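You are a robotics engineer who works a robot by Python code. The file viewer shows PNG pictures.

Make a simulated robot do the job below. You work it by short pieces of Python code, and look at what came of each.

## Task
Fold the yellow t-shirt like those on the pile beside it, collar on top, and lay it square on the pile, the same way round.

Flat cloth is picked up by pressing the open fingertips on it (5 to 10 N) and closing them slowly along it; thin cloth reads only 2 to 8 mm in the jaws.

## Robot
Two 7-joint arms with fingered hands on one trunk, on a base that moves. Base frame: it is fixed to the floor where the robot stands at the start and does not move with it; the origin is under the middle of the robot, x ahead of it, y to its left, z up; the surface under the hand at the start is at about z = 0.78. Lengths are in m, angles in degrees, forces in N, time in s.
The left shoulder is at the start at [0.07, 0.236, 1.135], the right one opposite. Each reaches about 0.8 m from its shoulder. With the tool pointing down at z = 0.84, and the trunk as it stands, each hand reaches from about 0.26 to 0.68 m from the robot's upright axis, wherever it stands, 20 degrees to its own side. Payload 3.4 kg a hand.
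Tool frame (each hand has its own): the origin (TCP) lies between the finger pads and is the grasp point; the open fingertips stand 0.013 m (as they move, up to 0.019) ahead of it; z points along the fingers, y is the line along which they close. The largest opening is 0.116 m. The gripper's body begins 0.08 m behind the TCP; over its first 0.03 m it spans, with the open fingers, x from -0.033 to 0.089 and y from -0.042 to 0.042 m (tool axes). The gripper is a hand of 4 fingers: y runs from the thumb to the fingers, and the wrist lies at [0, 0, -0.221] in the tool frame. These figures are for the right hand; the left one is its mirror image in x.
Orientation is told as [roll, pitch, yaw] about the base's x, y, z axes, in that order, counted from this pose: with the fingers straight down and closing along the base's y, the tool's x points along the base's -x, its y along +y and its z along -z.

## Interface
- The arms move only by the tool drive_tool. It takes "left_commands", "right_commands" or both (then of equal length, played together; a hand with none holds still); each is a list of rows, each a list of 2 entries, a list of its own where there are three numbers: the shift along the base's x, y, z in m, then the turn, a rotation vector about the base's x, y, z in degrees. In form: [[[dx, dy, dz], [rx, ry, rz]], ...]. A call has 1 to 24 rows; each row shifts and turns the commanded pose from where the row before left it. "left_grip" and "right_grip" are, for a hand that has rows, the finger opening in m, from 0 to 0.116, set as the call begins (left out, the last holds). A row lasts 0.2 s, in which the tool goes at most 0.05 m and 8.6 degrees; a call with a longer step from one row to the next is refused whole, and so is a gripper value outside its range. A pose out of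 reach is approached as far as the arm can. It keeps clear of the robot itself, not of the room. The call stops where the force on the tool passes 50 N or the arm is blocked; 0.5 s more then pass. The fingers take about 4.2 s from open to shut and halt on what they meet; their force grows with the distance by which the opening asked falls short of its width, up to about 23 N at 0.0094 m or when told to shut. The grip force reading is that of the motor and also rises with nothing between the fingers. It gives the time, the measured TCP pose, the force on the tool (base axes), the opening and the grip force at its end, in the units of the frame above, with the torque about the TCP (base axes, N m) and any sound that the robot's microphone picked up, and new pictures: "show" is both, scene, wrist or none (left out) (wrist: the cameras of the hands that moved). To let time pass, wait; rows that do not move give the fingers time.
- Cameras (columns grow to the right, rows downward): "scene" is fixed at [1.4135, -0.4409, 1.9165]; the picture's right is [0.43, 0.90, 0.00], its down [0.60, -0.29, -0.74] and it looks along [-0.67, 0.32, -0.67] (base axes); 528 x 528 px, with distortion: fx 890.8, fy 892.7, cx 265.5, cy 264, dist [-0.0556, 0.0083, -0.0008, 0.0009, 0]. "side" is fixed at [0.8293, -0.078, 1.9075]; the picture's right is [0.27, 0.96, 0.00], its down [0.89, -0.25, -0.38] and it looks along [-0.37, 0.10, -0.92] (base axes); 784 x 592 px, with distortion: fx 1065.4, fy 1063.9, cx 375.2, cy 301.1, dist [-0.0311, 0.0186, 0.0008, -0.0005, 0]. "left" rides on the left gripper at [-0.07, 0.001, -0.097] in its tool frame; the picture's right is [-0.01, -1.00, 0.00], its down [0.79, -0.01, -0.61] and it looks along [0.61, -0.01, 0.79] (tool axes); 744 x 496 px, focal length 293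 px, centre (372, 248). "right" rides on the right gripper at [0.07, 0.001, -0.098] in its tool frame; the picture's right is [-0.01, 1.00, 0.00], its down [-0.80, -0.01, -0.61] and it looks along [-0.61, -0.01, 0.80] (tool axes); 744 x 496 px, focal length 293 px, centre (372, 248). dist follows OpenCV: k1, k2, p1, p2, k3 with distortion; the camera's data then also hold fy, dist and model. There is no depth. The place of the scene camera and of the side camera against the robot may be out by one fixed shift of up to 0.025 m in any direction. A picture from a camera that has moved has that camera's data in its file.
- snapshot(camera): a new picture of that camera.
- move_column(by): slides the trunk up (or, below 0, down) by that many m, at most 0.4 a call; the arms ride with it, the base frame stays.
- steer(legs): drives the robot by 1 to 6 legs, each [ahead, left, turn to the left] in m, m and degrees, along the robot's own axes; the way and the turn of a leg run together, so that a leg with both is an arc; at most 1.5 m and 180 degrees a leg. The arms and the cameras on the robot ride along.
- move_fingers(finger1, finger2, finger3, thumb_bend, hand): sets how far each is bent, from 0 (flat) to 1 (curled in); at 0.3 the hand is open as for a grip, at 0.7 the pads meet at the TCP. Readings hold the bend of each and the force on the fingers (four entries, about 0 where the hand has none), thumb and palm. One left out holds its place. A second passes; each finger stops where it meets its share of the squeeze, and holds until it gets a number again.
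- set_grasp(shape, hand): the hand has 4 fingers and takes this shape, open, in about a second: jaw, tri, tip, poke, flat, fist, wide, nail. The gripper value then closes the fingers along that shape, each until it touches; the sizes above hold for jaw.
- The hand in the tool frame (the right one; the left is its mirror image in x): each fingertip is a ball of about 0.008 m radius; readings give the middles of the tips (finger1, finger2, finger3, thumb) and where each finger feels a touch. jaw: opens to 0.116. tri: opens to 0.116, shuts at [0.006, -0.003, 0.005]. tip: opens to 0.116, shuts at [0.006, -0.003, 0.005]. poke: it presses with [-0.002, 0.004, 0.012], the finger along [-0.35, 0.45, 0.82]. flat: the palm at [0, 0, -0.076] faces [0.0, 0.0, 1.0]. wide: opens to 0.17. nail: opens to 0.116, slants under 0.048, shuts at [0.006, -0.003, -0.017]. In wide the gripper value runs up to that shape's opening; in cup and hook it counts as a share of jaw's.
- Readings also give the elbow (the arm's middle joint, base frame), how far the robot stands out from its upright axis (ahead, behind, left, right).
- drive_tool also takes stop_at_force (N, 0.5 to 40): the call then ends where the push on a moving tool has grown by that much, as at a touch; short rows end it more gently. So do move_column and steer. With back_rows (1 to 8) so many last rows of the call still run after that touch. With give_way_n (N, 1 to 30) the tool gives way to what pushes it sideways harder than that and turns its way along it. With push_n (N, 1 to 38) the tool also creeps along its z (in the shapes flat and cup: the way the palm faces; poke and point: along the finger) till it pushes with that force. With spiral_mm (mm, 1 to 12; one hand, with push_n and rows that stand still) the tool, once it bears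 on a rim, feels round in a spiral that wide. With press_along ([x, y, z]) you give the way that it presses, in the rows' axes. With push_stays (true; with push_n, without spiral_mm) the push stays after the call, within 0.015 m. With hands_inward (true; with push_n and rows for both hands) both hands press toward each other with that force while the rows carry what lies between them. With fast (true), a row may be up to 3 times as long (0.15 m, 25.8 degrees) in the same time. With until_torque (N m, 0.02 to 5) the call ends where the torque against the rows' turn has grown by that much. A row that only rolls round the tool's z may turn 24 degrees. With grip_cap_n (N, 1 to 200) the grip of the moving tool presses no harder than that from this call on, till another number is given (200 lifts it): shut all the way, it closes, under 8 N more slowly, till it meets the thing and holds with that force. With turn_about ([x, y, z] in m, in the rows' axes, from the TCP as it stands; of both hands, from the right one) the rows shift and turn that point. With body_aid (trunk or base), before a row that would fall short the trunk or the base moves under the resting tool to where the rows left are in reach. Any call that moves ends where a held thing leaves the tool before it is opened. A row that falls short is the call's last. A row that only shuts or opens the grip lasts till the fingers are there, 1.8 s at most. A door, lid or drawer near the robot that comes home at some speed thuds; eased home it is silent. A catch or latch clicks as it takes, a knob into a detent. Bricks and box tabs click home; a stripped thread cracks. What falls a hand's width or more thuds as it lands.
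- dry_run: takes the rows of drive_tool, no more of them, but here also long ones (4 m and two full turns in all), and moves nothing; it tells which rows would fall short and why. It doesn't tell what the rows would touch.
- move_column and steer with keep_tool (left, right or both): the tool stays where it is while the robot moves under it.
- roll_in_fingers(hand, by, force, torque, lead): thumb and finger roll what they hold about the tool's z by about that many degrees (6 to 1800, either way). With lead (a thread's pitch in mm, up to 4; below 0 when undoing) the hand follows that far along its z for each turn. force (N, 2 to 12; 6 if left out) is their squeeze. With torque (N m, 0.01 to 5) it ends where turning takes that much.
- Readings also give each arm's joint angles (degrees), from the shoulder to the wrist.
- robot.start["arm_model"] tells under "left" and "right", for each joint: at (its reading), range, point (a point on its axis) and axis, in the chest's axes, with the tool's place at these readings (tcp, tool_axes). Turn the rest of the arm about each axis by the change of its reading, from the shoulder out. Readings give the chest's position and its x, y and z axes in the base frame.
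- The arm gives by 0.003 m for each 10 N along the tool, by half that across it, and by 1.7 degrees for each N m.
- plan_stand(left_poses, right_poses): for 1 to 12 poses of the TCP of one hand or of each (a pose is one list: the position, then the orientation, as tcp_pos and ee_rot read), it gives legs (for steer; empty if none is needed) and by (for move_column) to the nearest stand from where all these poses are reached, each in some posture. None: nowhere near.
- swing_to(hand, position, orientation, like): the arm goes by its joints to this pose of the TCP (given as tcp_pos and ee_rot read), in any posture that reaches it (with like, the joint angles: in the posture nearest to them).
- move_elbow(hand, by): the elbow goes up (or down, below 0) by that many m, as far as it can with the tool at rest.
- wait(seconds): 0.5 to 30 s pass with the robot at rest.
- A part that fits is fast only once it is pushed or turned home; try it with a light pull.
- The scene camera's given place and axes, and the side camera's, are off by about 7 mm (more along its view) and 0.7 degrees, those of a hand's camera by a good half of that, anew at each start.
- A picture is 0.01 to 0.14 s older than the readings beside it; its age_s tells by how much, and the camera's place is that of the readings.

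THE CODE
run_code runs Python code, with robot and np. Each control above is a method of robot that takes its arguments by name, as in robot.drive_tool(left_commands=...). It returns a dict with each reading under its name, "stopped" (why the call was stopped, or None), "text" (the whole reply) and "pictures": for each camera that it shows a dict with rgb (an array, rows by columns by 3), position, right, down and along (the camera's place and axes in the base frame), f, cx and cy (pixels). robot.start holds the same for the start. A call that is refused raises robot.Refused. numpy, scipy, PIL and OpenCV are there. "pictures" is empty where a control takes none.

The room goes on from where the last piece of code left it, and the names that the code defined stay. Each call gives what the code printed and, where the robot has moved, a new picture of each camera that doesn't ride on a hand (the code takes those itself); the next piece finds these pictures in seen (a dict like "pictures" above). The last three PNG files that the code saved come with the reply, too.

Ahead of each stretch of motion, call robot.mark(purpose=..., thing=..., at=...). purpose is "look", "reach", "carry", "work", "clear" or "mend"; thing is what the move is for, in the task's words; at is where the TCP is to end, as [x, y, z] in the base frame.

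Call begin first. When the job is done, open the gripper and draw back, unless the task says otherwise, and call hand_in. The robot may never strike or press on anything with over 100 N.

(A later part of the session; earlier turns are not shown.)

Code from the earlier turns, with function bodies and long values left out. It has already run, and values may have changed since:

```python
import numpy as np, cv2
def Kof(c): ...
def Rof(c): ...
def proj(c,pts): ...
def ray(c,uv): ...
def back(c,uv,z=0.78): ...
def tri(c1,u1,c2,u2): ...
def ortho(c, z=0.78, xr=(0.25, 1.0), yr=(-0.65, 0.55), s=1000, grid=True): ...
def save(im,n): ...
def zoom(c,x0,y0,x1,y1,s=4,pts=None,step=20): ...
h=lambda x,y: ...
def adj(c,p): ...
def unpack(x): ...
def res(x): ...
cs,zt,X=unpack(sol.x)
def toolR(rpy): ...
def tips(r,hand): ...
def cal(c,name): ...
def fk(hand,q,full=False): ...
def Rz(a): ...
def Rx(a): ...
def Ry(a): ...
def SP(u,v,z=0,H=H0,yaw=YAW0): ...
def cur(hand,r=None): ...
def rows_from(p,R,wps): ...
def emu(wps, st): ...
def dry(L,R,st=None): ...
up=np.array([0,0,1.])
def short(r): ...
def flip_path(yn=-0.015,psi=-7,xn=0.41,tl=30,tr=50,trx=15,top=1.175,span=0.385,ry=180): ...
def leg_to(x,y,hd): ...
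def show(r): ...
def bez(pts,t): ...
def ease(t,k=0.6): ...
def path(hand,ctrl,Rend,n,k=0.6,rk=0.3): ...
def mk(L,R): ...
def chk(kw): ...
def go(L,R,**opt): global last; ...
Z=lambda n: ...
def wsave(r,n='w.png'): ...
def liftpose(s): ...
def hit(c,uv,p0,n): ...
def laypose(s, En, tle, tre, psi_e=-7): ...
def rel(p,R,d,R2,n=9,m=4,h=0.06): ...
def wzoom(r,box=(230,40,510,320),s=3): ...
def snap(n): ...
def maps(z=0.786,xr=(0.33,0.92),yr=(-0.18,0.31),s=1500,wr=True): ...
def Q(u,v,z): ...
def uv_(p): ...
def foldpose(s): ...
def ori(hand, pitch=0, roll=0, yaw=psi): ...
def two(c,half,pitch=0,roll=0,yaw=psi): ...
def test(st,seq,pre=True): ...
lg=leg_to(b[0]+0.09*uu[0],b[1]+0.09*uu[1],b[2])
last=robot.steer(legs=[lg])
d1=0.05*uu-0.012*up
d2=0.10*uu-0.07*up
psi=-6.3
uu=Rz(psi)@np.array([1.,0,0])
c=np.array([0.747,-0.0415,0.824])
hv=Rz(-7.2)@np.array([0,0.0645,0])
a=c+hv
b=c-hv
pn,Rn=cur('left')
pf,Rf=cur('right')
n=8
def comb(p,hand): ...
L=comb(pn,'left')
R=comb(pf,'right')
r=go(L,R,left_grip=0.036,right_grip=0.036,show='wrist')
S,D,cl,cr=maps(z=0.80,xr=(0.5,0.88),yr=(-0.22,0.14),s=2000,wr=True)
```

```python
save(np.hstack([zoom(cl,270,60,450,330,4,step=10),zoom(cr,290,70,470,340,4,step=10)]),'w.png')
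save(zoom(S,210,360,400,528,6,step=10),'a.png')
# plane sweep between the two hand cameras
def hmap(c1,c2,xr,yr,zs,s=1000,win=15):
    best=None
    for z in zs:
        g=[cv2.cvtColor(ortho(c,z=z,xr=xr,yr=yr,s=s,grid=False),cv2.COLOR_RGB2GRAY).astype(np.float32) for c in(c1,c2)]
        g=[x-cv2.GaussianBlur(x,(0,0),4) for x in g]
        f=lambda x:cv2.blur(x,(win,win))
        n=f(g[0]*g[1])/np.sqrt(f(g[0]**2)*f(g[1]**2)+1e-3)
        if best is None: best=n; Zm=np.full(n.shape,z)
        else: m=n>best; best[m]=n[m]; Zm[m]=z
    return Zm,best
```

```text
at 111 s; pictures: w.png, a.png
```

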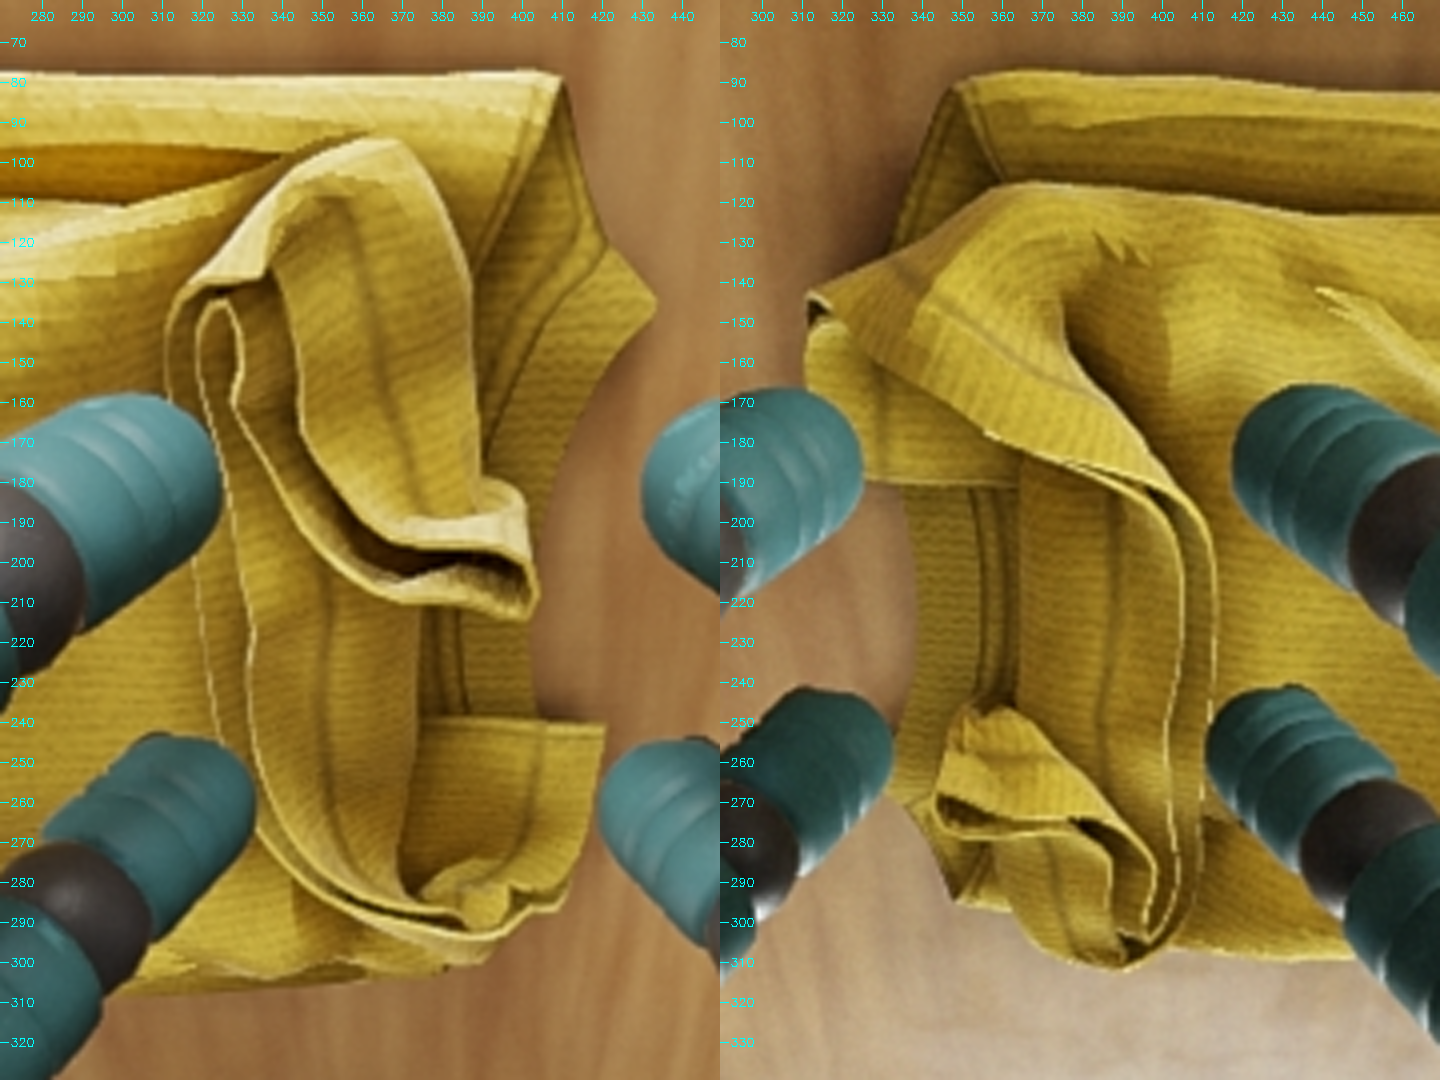

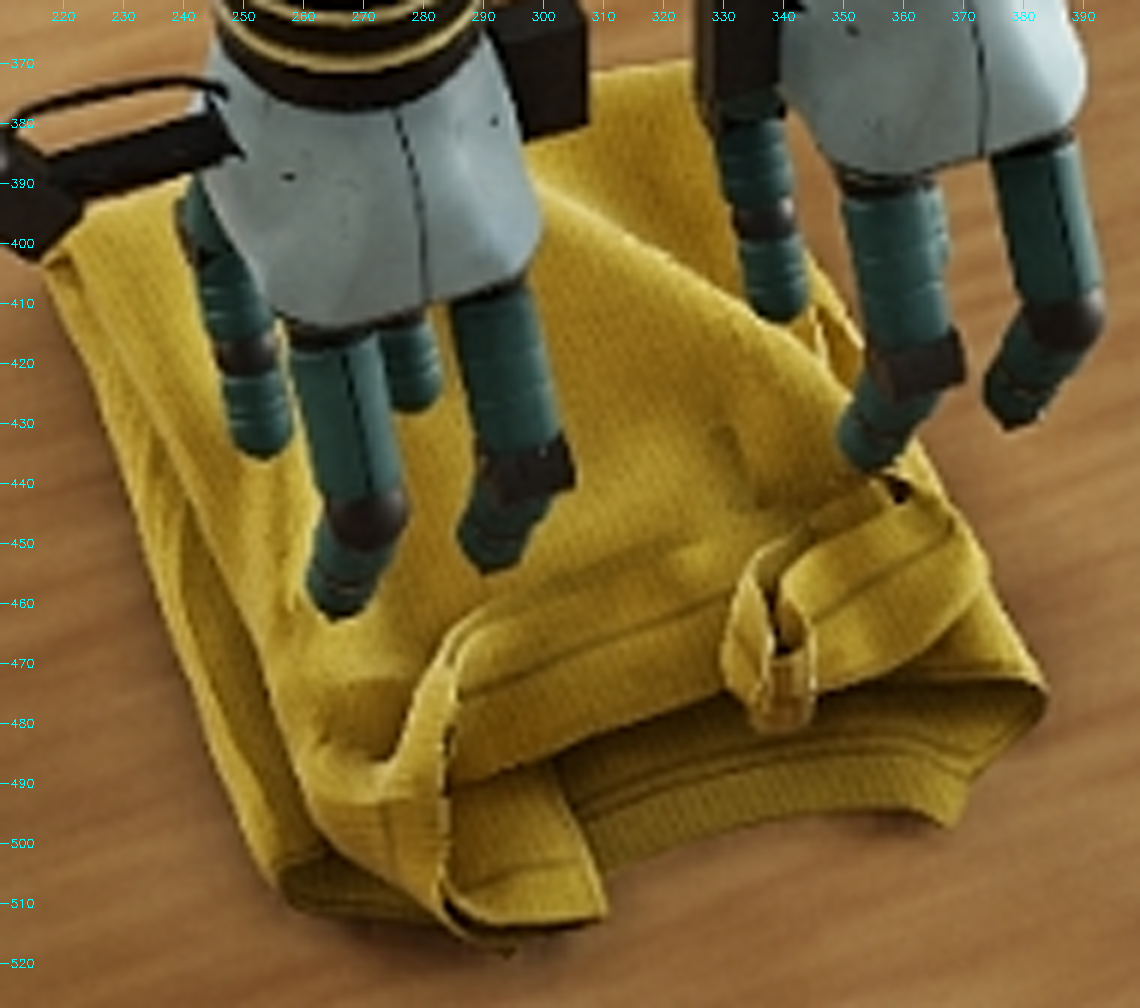

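```python
for n,u1,u2 in[('L corner',(317,133),(395,306)),('L flap tip',(402,211),(344,268)),('R corner',(408,286),(313,143)),('cuff fold/R flap',(374,239),(365,191)),('L shoulder',(409,80),(349,296)),('crease',(284,301),(439,141))]:
    p,e=tri(cl,u1,cr,u2); print(n,p.round(4),round(e,4))
print(tri(cl,(420,241),S,(310,512)), tri(cl,(433,135),S,(367.5,497)),tri(cr,(365,191),S,(302,486)))
print('fold corners',tri(cl,(24,88),D,(473,460)),tri(cr,(684,112),D,(292,487)))
Zm,bs=hmap(cl,cr,(0.56,0.84),(-0.16,0.08),np.arange(0.778,0.84,0.001),s=1500,win=13)
col=cv2.applyColorMap(np.clip((Zm-0.78)/0.06*255,0,255).astype(np.uint8),cv2.COLORMAP_JET)[:,:,::-1].copy(); col[bs<0.6]=0
save(cv2.resize(np.hstack([col,ortho(cr,z=0.805,xr=(0.56,0.84),yr=(-0.16,0.08),s=1500)]),None,fx=2,fy=2),'a.png')
```

```text
L corner [0.7484 0.0386 0.8104] 0.0081
L flap tip [ 0.7927 -0.0186  0.821 ] 0.003
R corner [ 0.8019 -0.1171  0.8016] 0.0013
cuff fold/R flap [ 0.7745 -0.0692  0.7811] 0.0024
L shoulder [0.8084 0.0573 0.7808] 0.0029
crease [ 0.7    -0.1093  0.8038] 0.0315
(array([ 0.81673143, -0.07718059,  0.78679853]), np.float64(0.0036604174768639025)) (array([0.82698581, 0.01525494, 0.77833825]), np.float64(0.0063638292944386225)) (array([ 0.77184083, -0.07012217,  0.78708103]), np.float64(0.0035911713364262395))
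fold corners (array([0.59648017, 0.07496119, 0.79815512]), np.float64(0.007314676210238378)) (array([ 0.57459291, -0.1186981 ,  0.79372653]), np.float64(0.0016366472310151668))
at 111 s; pictures: a.png
```

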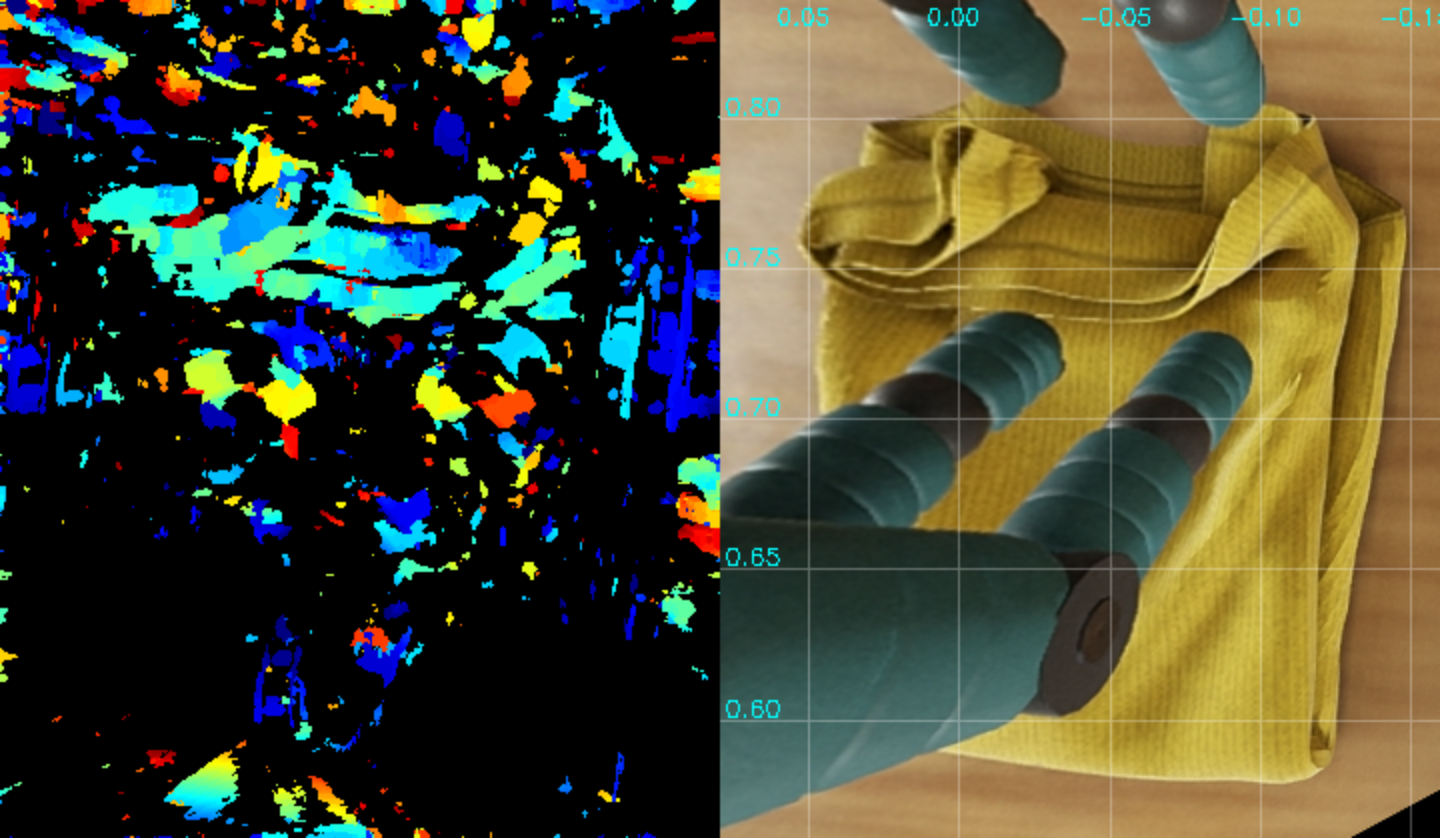

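```python
a=np.array([0.586+0.0136,0.039,0.815]); b=np.array([0.572+0.0136,-0.089,0.815])
robot.mark(purpose='reach',thing='folded yellow t-shirt',at=[float(b[0]),float(b[1]),0.799])
L=path('left',[a+np.array([0.02,0,0.08]),a],ori('left',-12,0,-6.5),10); R=path('right',[b+np.array([0.02,0,0.08]),b],ori('right',-12,0,-6.5),10)
r=go(L,R,left_grip=0.041,right_grip=0.041,show='wrist')
ims=[]
for hd in('left','right'):
    c=last['pictures'][hd]; T=tips(last,hd); print(T.round(4)); T0=T.copy(); T0[:,2]=0.788
    ims.append(zoom(c,220,60,520,340,3,np.vstack([proj(c,T0)])))
save(np.hstack(ims),'w.png')
S,D,cl,cr=maps(z=0.789,xr=(0.52,0.86),yr=(-0.18,0.12),s=2400,wr=True)
```

```text
left_commands 10 max step 0.0275 0.46
right_commands 10 max step 0.027 0.51
['every row is in reach']
{'stopped': None, 'time_s': 113.7, 'robot x, y, heading': [0.2283, -0.0238, -2.3], 'chest position': [0.2315, -0.0235, 1.1359]}
left tcp_pos=[0.599, 0.0385, 0.815] ee_rot=[-11.7, 0.0, 83.3] ft_force=[-0.7, 0.6, 0.8] opening=0.041 finger_force=0.2 finger forces=[0.0, 0.0, 0.0, 0.1, 0.0, 0.0] joint angles=[87.1, 36.0, -108.2, 126.6, -116.3, 75.6, 91.6] elbow=[0.551, 0.337, 1.115]
right tcp_pos=[0.5861, -0.0881, 0.8152] ee_rot=[-12.2, -0.2, 83.4] ft_force=[-0.4, 0.3, 0.8] opening=0.0413 finger_force=0.1 finger forces=[0.0, 0.0, 0.0, 0.1, 0.1, 0.0] joint angles=[81.2, 29.2, -102.7, 123.8, -118.3, 82.7, 102.7] elbow=[0.531, -0.382, 1.091]
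[[0.5747 0.0604 0.8056]
 [0.571  0.0222 0.8039]
 [0.6252 0.0167 0.8167]
 [0.6289 0.0546 0.8169]]
[[ 0.5574 -0.1046  0.8055]
 [ 0.5609 -0.0659  0.8054]
 [ 0.6158 -0.0721  0.8173]
 [ 0.6124 -0.1105  0.8172]]
at 114 s; pictures: scene, side, w.png, a.png, b.png
```

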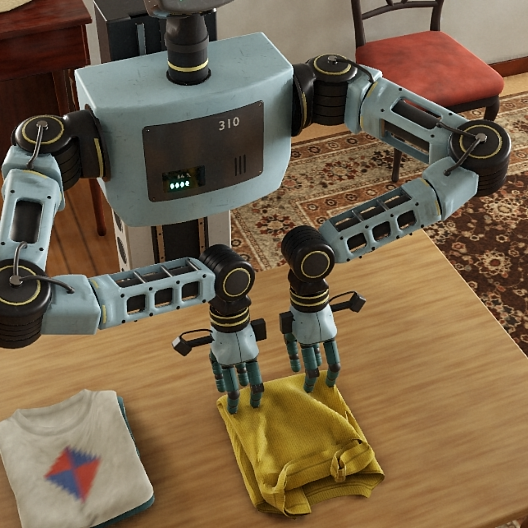

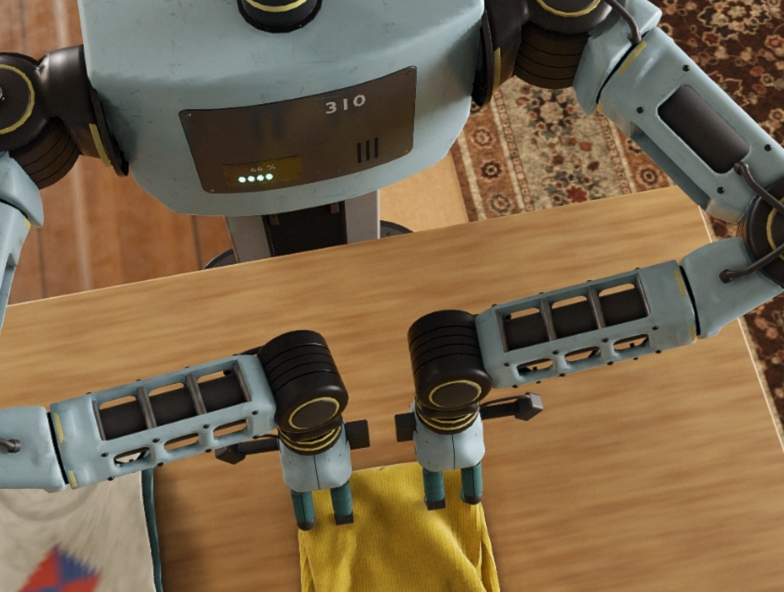

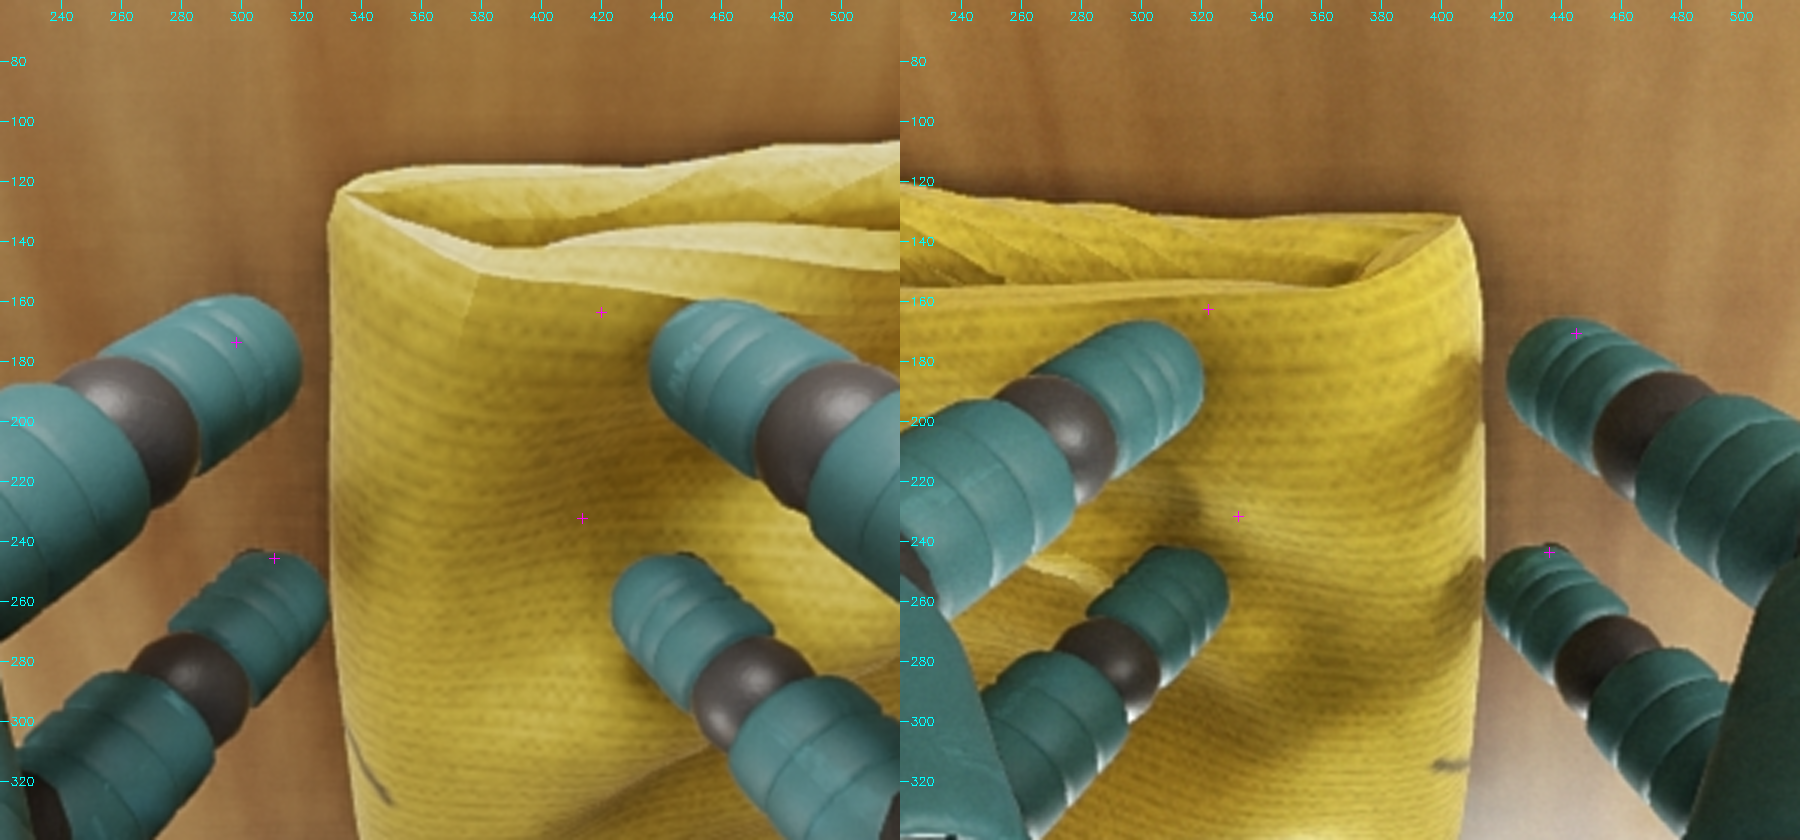

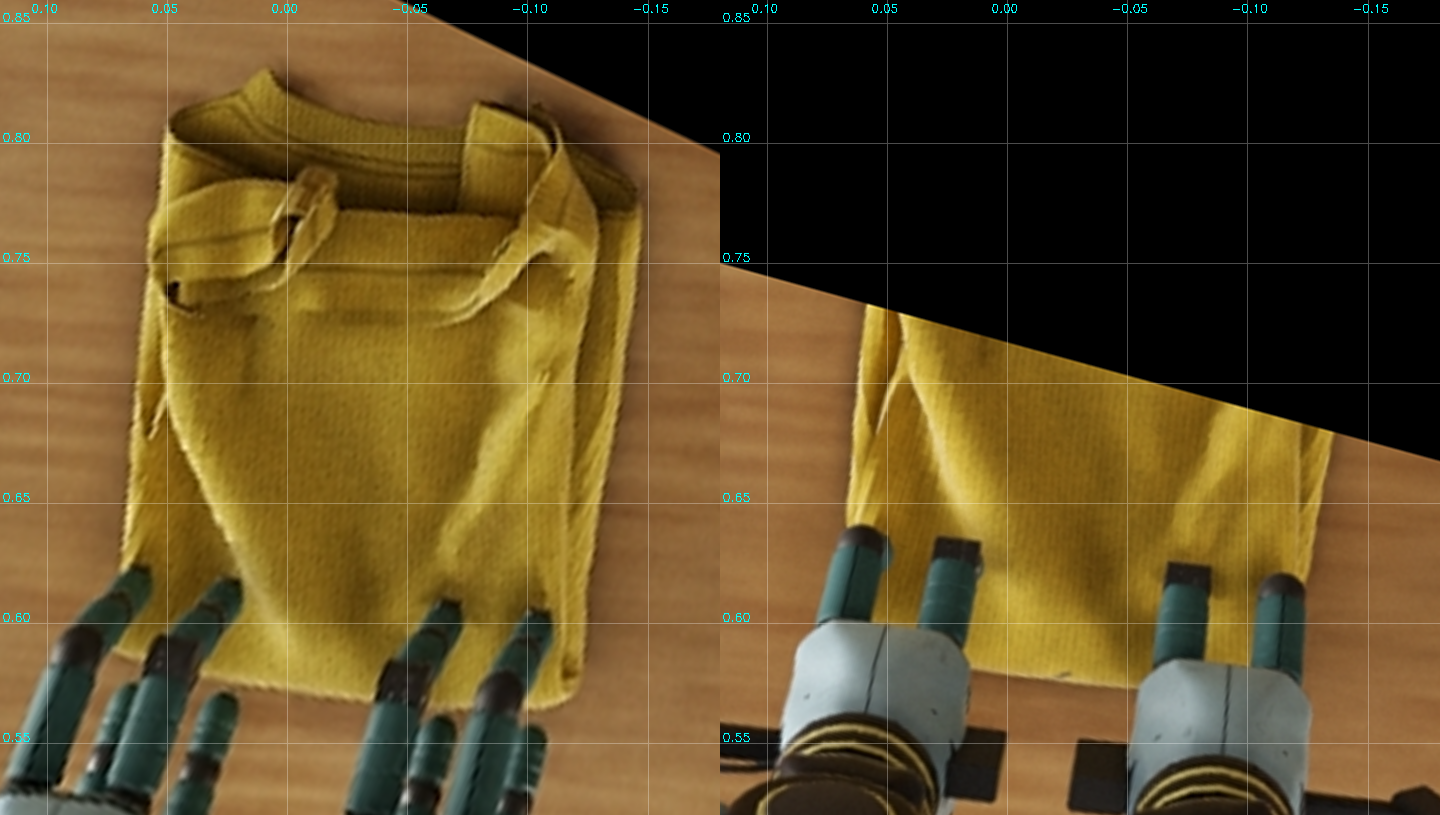

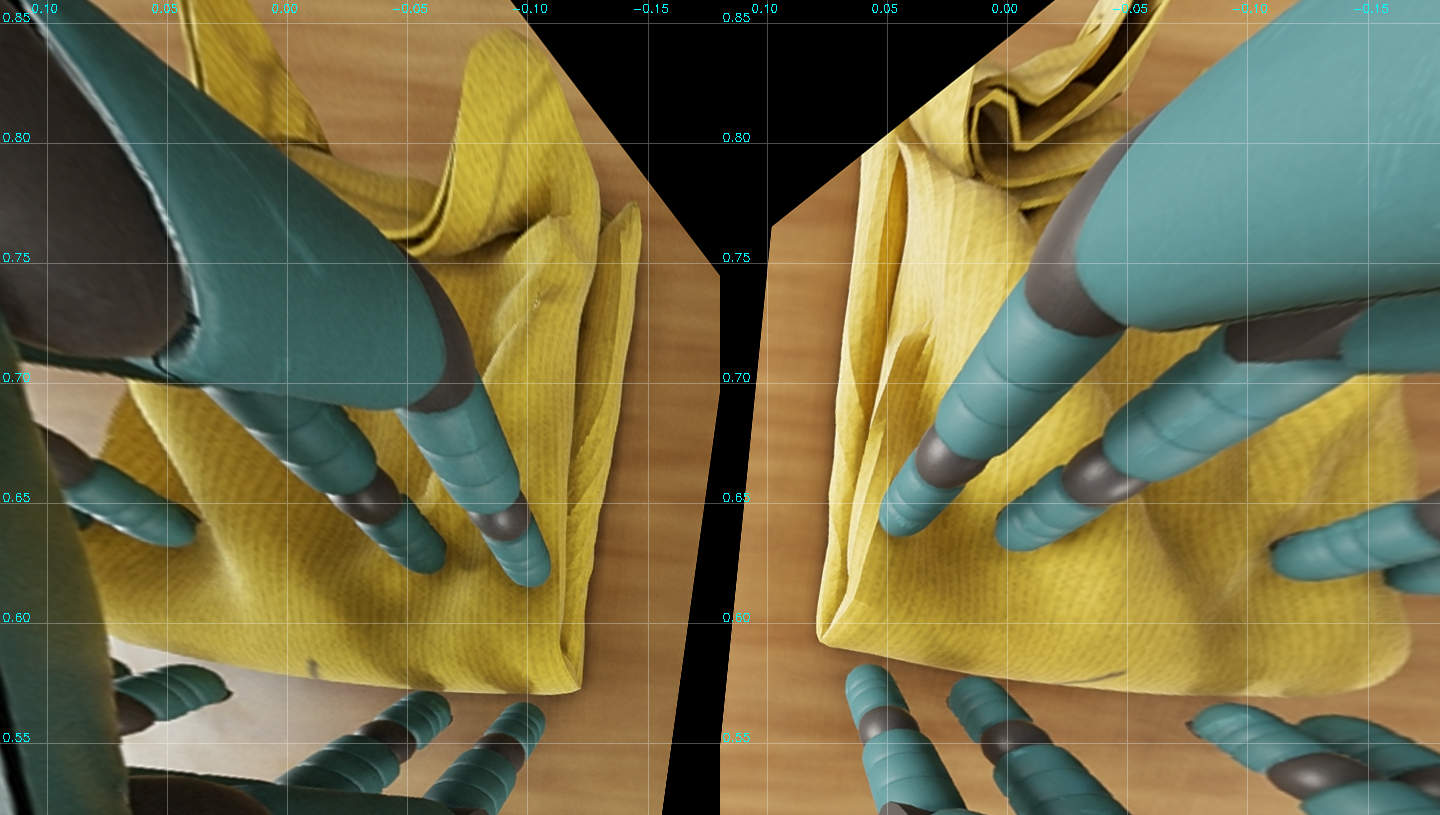

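```python
d=[[[0,0,-0.007],[0,0,0]],[[0,0,-0.004],[0,0,0]]]
last=robot.drive_tool(left_commands=d+Z(4),right_commands=d+Z(4),push_n=7,press_along=[0,0,-1]); show(last)
last=robot.drive_tool(left_commands=Z(5),right_commands=Z(5),push_n=7,press_along=[0,0,-1],left_grip=0,right_grip=0,show='wrist'); show(last)
wzoom(last,(220,60,520,340))
```

```text
{'stopped': None, 'time_s': 115.2, 'robot x, y, heading': [0.2282, -0.0238, -2.3], 'chest position': [0.2302, -0.0236, 1.1361]}
left tcp_pos=[0.5985, 0.0385, 0.7986] ee_rot=[-11.5, 0.1, 83.2] ft_force=[-1.4, 0.8, 8.9] opening=0.041 finger_force=0.0 finger forces=[3.9, 4.5, 0.0, 0.1, 0.1, 0.1] joint angles=[85.1, 35.4, -109.5, 125.0, -118.6, 74.2, 91.6] elbow=[0.551, 0.335, 1.106]
right tcp_pos=[0.5852, -0.0877, 0.7997] ee_rot=[-12.2, -0.1, 83.4] ft_force=[-0.4, 0.2, 3.3] opening=0.0425 finger_force=0.1 finger forces=[1.8, 0.1, 0.0, 0.0, 0.1, 0.0] joint angles=[79.5, 28.7, -104.2, 122.3, -120.6, 81.5, 102.8] elbow=[0.531, -0.38, 1.083]
{'stopped': None, 'time_s': 119.1, 'robot x, y, heading': [0.2283, -0.0238, -2.3], 'chest position': [0.2299, -0.0236, 1.136]}
left tcp_pos=[0.5988, 0.0383, 0.7963] ee_rot=[-12.0, 0.2, 83.2] ft_force=[-0.3, -0.8, 7.4] opening=0.0086 finger_force=23.1 finger forces=[0.1, 0.0, 0.1, 0.1, 0.0, 0.1] joint angles=[84.7, 35.4, -109.8, 125.0, -119.7, 74.0, 92.0] elbow=[0.551, 0.335, 1.104]
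right tcp_pos=[0.5853, -0.0879, 0.7989] ee_rot=[-12.3, -0.3, 83.4] ft_force=[-1.1, 1.2, 6.7] opening=0.0082 finger_force=23.0 finger forces=[0.1, 0.0, 0.0, 0.0, 0.0, 0.1] joint angles=[79.4, 28.8, -104.3, 122.4, -120.9, 81.2, 102.7] elbow=[0.531, -0.381, 1.082]
at 120 s; pictures: scene, side, w.png
```

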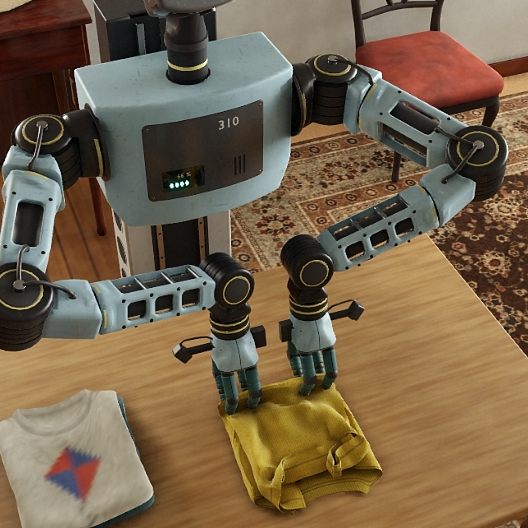

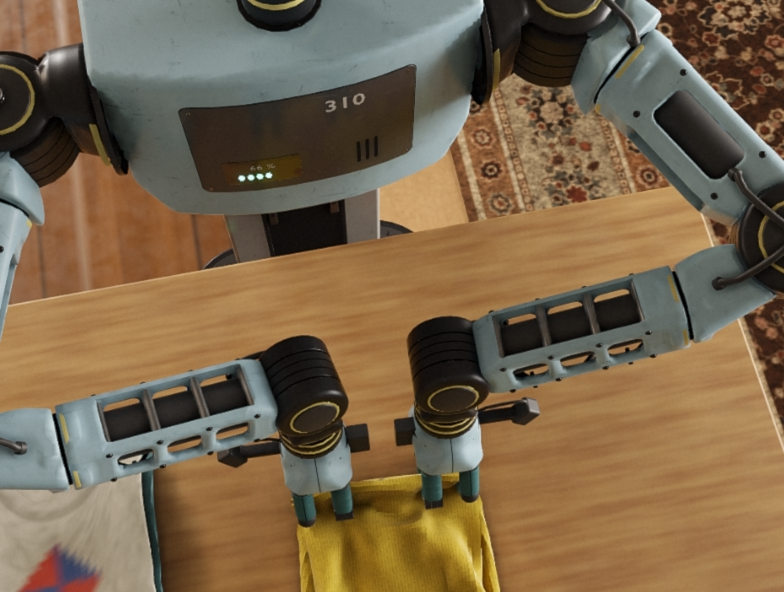

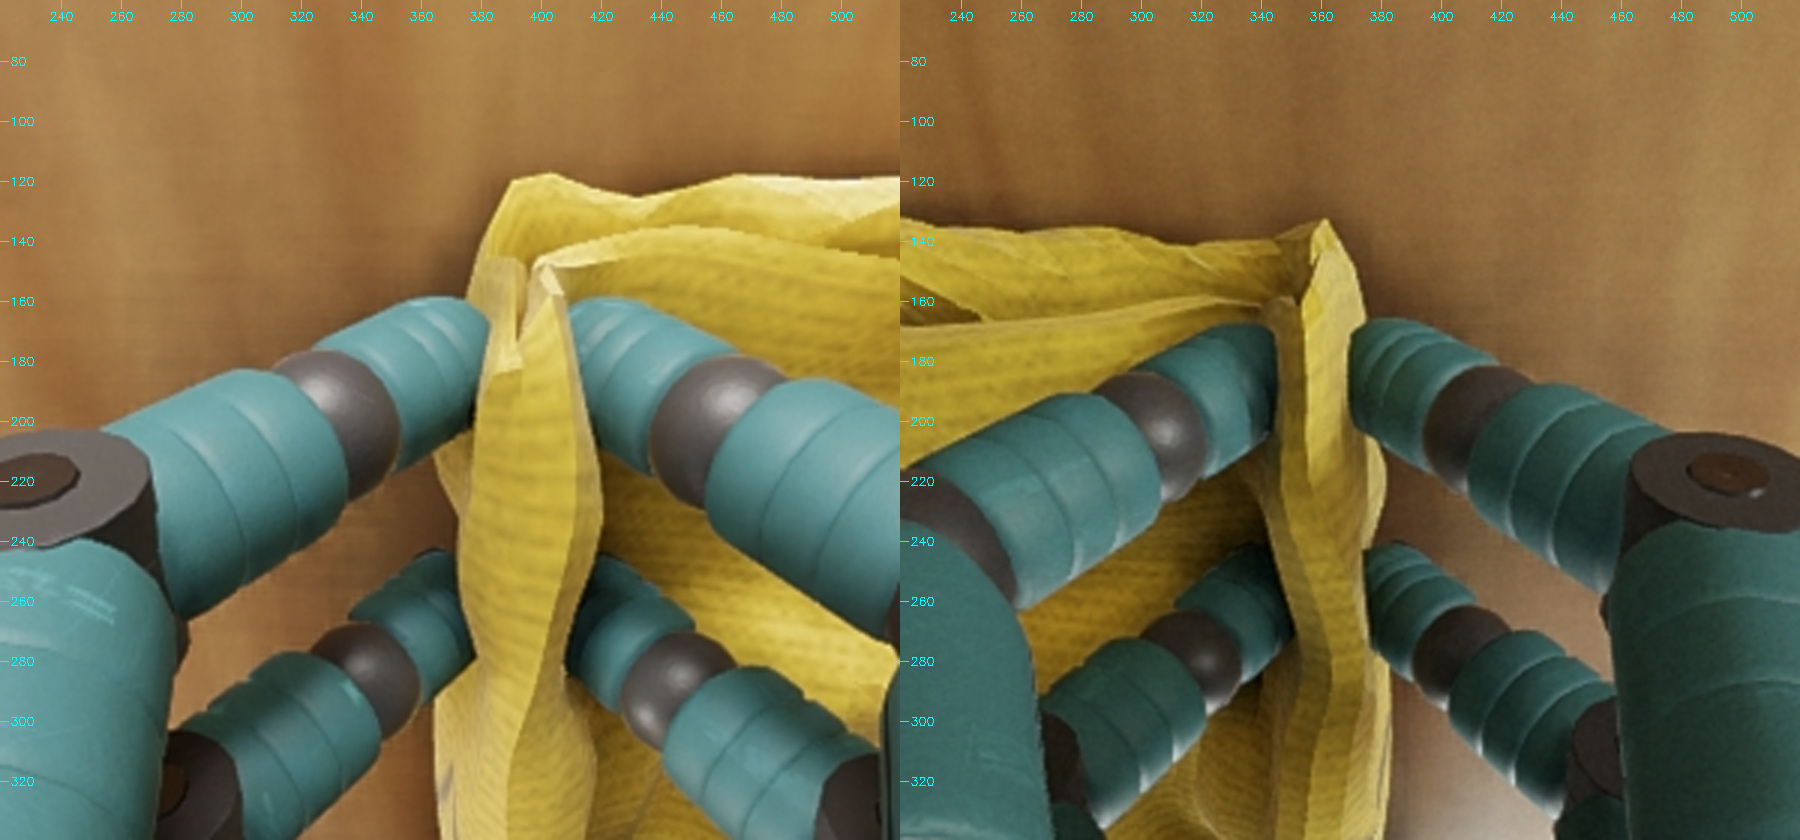

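```python
pn,Rn=cur('left'); pf,Rf=cur('right')
PILE_Y=-0.366
robot.mark(purpose='carry',thing='folded yellow t-shirt',at=[0.69,-0.434,0.84])
d1=0.06*up+0.02*uu; d2=0.2*up+0.04*uu; d3=0.275*up+0.0*uu
r=go(path('left',[pn+d1,pn+d2,pn+d3],ori('left',0,0,-6.5),16),path('right',[pf+d1,pf+d2,pf+d3],ori('right',0,0,-6.5),16),show='wrist'); wsave(r)
S=snap('scene'); save(zoom(S,170,180,400,470,4),'a.png')
```

```text
left_commands 16 max step 0.0261 0.88
right_commands 16 max step 0.0261 0.9
['every row is in reach']
{'stopped': None, 'time_s': 123.3, 'robot x, y, heading': [0.2283, -0.0238, -2.3], 'chest position': [0.2316, -0.0235, 1.1368]}
left tcp_pos=[0.5994, 0.039, 1.0691] ee_rot=[0.1, -0.3, 83.7] ft_force=[-0.2, -0.2, -0.6] opening=0.0086 finger_force=23.0 finger forces=[0.0, 0.0, 0.0, 0.1, 0.1, 0.0] joint angles=[109.4, 34.1, -81.3, 112.6, -67.4, 101.6, 78.2] elbow=[0.541, 0.329, 1.221]
right tcp_pos=[0.5862, -0.0879, 1.0719] ee_rot=[-0.1, 0.3, 83.5] ft_force=[-0.5, 0.4, 0.4] opening=0.0082 finger_force=23.1 finger forces=[0.1, 0.0, 0.0, 0.1, 0.0, 0.0] joint angles=[109.7, 28.3, -80.8, 110.3, -67.1, 101.0, 89.6] elbow=[0.521, -0.377, 1.227]
at 125 s; pictures: scene, side, w.png, a.png
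```

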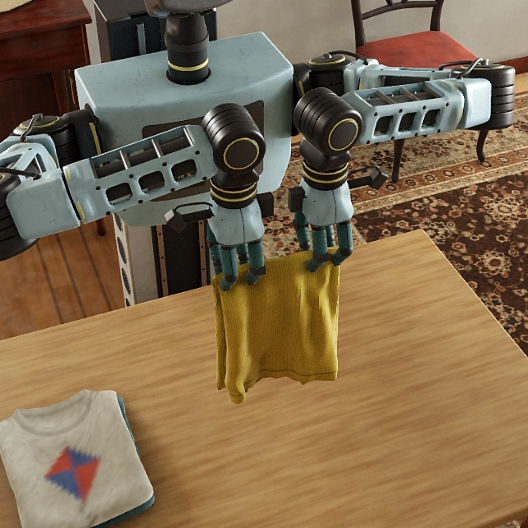

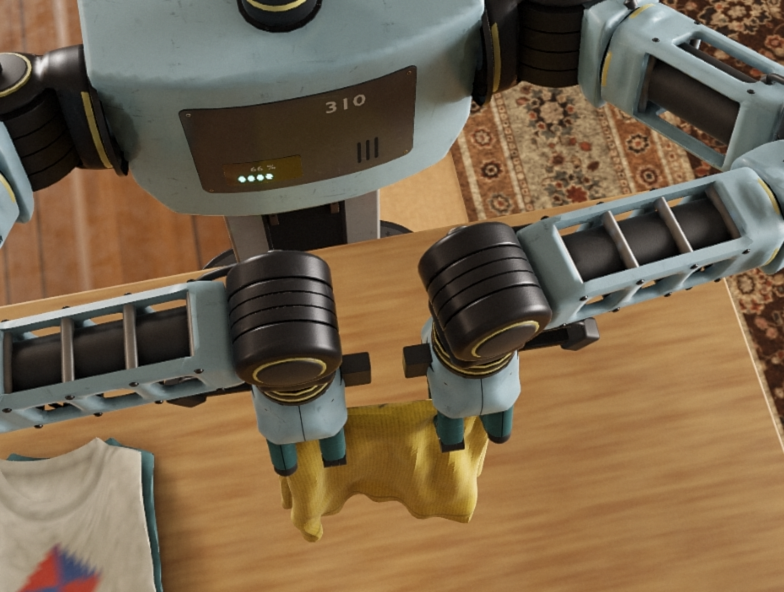

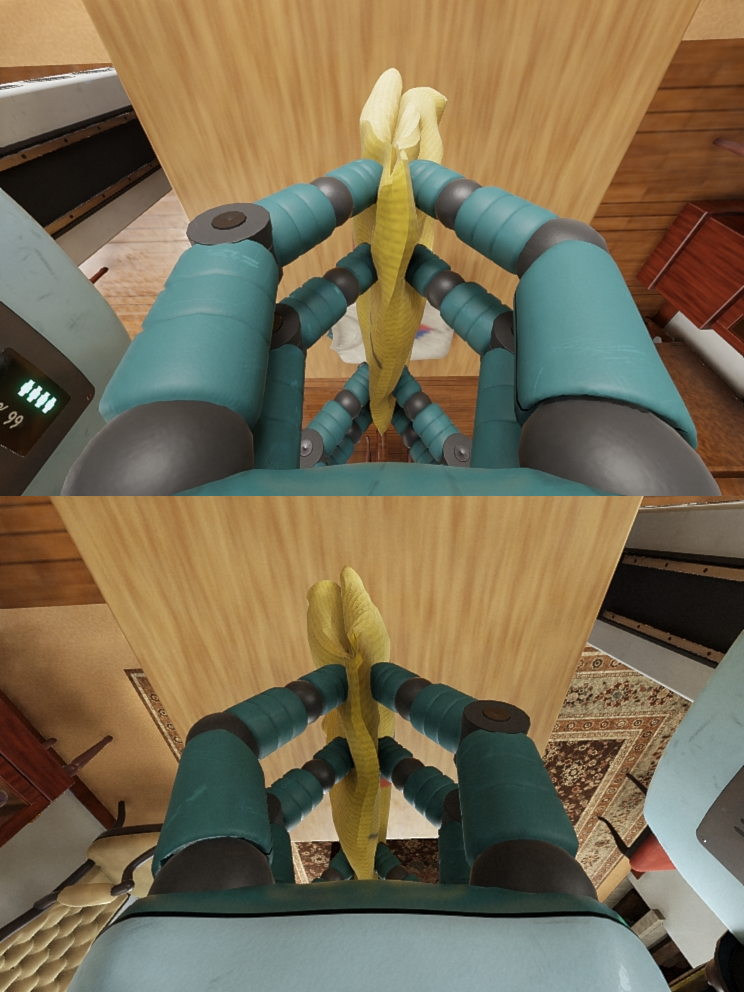

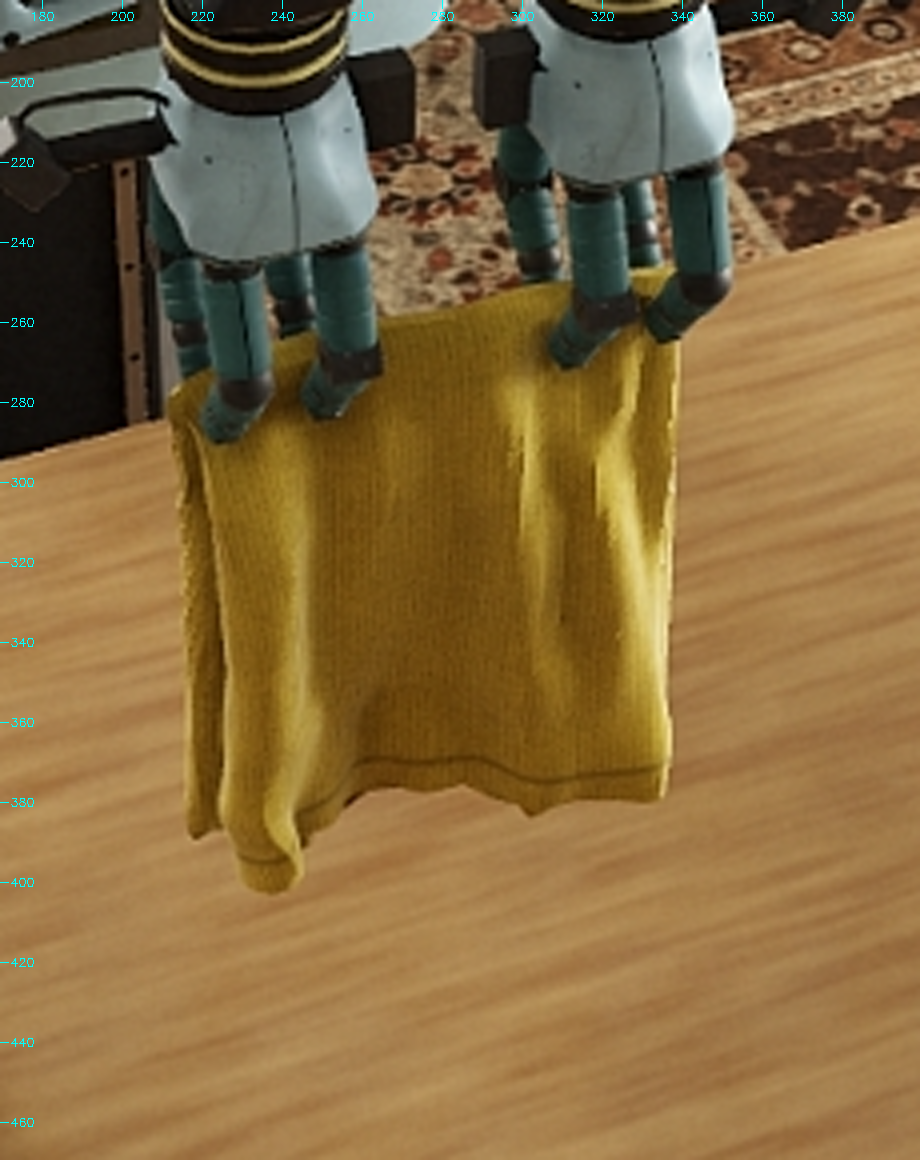

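```python
D=snap('side')
print('R corner',tri(S,(238,402),D,(313,541)),'L corner',tri(S,(335,379),D,(470,521)),'neck',tri(S,(302,383),D,(424,520)))
print('pile kite top',tri(cs['S'],(67.5,445),cs['D'],(56.3,545.5)),'kite L',tri(cs['S'],(100.5,457),cs['D'],(101,573)),'kite c',tri(cs['S'],(72,467.5),cs['D'],(59,585)))
pn,Rn=cur('left'); pf,Rf=cur('right'); HALF=np.linalg.norm((pn-pf)[:2])/2; DZ=(pn-pf)[2]/2; print(HALF,DZ)
PY=-2.0
def pl(x,z,pitch):
    y=-0.370+(x-0.69)*np.tan(np.radians(PY))
    return two([x,y,z],HALF,pitch,0,PY-0.3)
def test2(st,seq):
    return [x[:170] for x in short(robot.dry_run(**mk(emu([p[0] for p in seq],st),emu([p[1] for p in seq],st))))]
for st in[(0.25,-0.225,-4,0),(0.24,-0.21,-4,0),(0.27,-0.225,-4,0),(0.25,-0.2,-8,0)]:
  for t0,t1 in[(10,20),(20,28),(25,35)]:
    seq=[pl(0.5,1.07,t0/2),pl(0.46,1.07,t0),pl(0.53,1.02,t0),pl(0.59,0.965,t0),pl(0.64,0.9,t1),pl(0.695,0.84,t1),pl(0.735,0.84,t1-22)]
    print(st,t0,t1,test2(st,seq))
```

```text
R corner (array([ 0.64669063, -0.11192108,  0.86633992]), np.float64(0.003603170359229356)) L corner (array([0.66871987, 0.0400996 , 0.86558827]), np.float64(0.0018907392883038903)) neck (array([ 0.65380374, -0.00520383,  0.86301053]), np.float64(0.00853869987754791))
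pile kite top (array([ 0.57515896, -0.36239913,  0.81837201]), np.float64(9.887728761450042e-05)) kite L (array([ 0.61317582, -0.32410607,  0.81353452]), np.float64(0.0006942243883954819)) kite c (array([ 0.61340474, -0.36744484,  0.81330075]), np.float64(0.0005068896049361982))
0.0637923388817184 -0.0014000000000000679
(0.25, -0.225, -4, 0) 10 20 ['every row is in reach']
(0.25, -0.225, -4, 0) 20 28 ['every row is in reach']
(0.25, -0.225, -4, 0) 25 35 ['left hand would fall short: row 6 (row 6: joint 2 at its end (1 is at the shoulder); short by 0.017 m and 0.0 degrees; another posture of the arm reaches the last pose; w']
(0.24, -0.21, -4, 0) 10 20 ['every row is in reach']
(0.24, -0.21, -4, 0) 20 28 ['left hand would fall short: row 6 (row 6: joint 2 at its end (1 is at the shoulder); short by 0.011 m and 0.0 degrees; another posture of the arm reaches the last pose; w']
(0.24, -0.21, -4, 0) 25 35 ['left hand would fall short: row 6, 7 (row 6: joint 2 at its end (1 is at the shoulder); short by 0.042 m and 0.0 degrees; another posture of the arm reaches the last pose']
(0.27, -0.225, -4, 0) 10 20 ['every row is in reach']
(0.27, -0.225, -4, 0) 20 28 ['every row is in reach']
(0.27, -0.225, -4, 0) 25 35 ['every row is in reach']
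(0.25, -0.2, -8, 0) 10 20 ['every row is in reach']
(0.25, -0.2, -8, 0) 20 28 ['every row is in reach']
(0.25, -0.2, -8, 0) 25 35 ['left hand would fall short: row 6 (row 6: the arm is stretched; short by 0.013 m and 0.0 degrees; another posture of the arm reaches the last pose; with body_aid the robo']
at 131 s; pictures: scene, side
```

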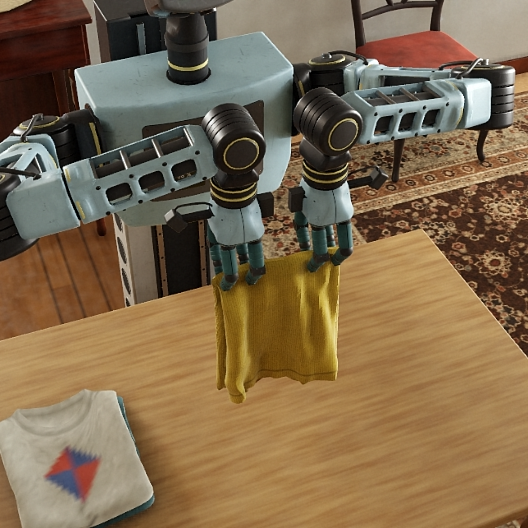

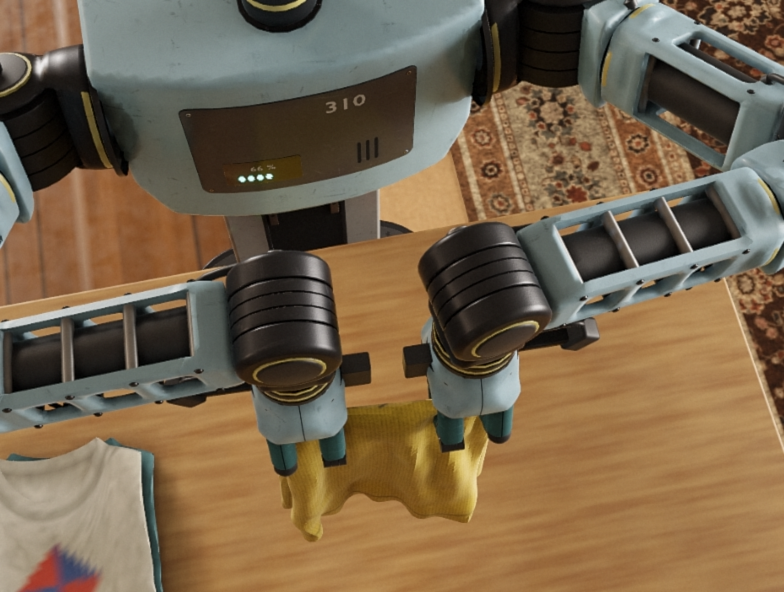

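```python
lg=leg_to(0.255,-0.222,-4); print(lg)
last=robot.steer(legs=[lg]); show(last)
if last['stopped'] is None:
    (a,Ra),(b,Rb)=pl(0.462,1.062,25)
    r=go(path('left',[a],Ra,14,k=0.9),path('right',[b],Rb,14,k=0.9),show='wrist'); wsave(r)
```

```text
[0.03755216199680971, -0.19644057487127745, -1.7000000000000002]
{'stopped': None, 'time_s': 132.8, 'robot x, y, heading': [0.2542, -0.2265, -4.1], 'chest position': [0.2572, -0.2229, 1.1369]}
left tcp_pos=[0.6264, -0.1701, 1.0688] ee_rot=[0.1, -0.3, 82.2] ft_force=[-0.9, 0.2, -0.4] opening=0.0086 finger_force=22.9 finger forces=[0.0, 0.1, 0.0, 0.1, 0.0, 0.0] joint angles=[109.3, 34.2, -81.4, 112.7, -67.4, 101.6, 78.2] elbow=[0.576, 0.121, 1.221]
right tcp_pos=[0.6097, -0.2968, 1.0719] ee_rot=[-0.1, 0.4, 82.0] ft_force=[-0.6, 0.4, -0.2] opening=0.0082 finger_force=23.3 finger forces=[0.0, 0.0, 0.0, 0.0, 0.0, 0.0] joint angles=[109.7, 28.3, -80.8, 110.4, -67.1, 101.0, 89.6] elbow=[0.537, -0.585, 1.227]
left_commands 14 max step 0.0222 2.13
right_commands 14 max step 0.0213 2.14
['every row is in reach']
{'stopped': None, 'time_s': 137.7, 'robot x, y, heading': [0.2542, -0.2265, -4.1], 'chest position': [0.2568, -0.2246, 1.1369]}
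left tcp_pos=[0.4652, -0.2991, 1.0619] ee_rot=[25.1, 0.0, 87.7] ft_force=[-1.2, -1.6, 0.5] opening=0.009 finger_force=22.7 finger forces=[0.0, 0.0, 0.1, 0.1, 0.1, 0.0] joint angles=[105.9, 7.4, -80.1, 105.1, -47.1, 91.4, 103.7] elbow=[0.604, -0.004, 1.217]
right tcp_pos=[0.4596, -0.4259, 1.0619] ee_rot=[24.9, 0.0, 87.6] ft_force=[-0.6, 0.2, -0.3] opening=0.0074 finger_force=23.1 finger forces=[0.0, 0.0, 0.0, 0.0, 0.0, 0.0] joint angles=[101.8, 61.2, -73.5, 134.8, -40.9, 109.0, 83.3] elbow=[0.442, -0.7, 1.177]
at 138 s; pictures: scene, side, w.png
```

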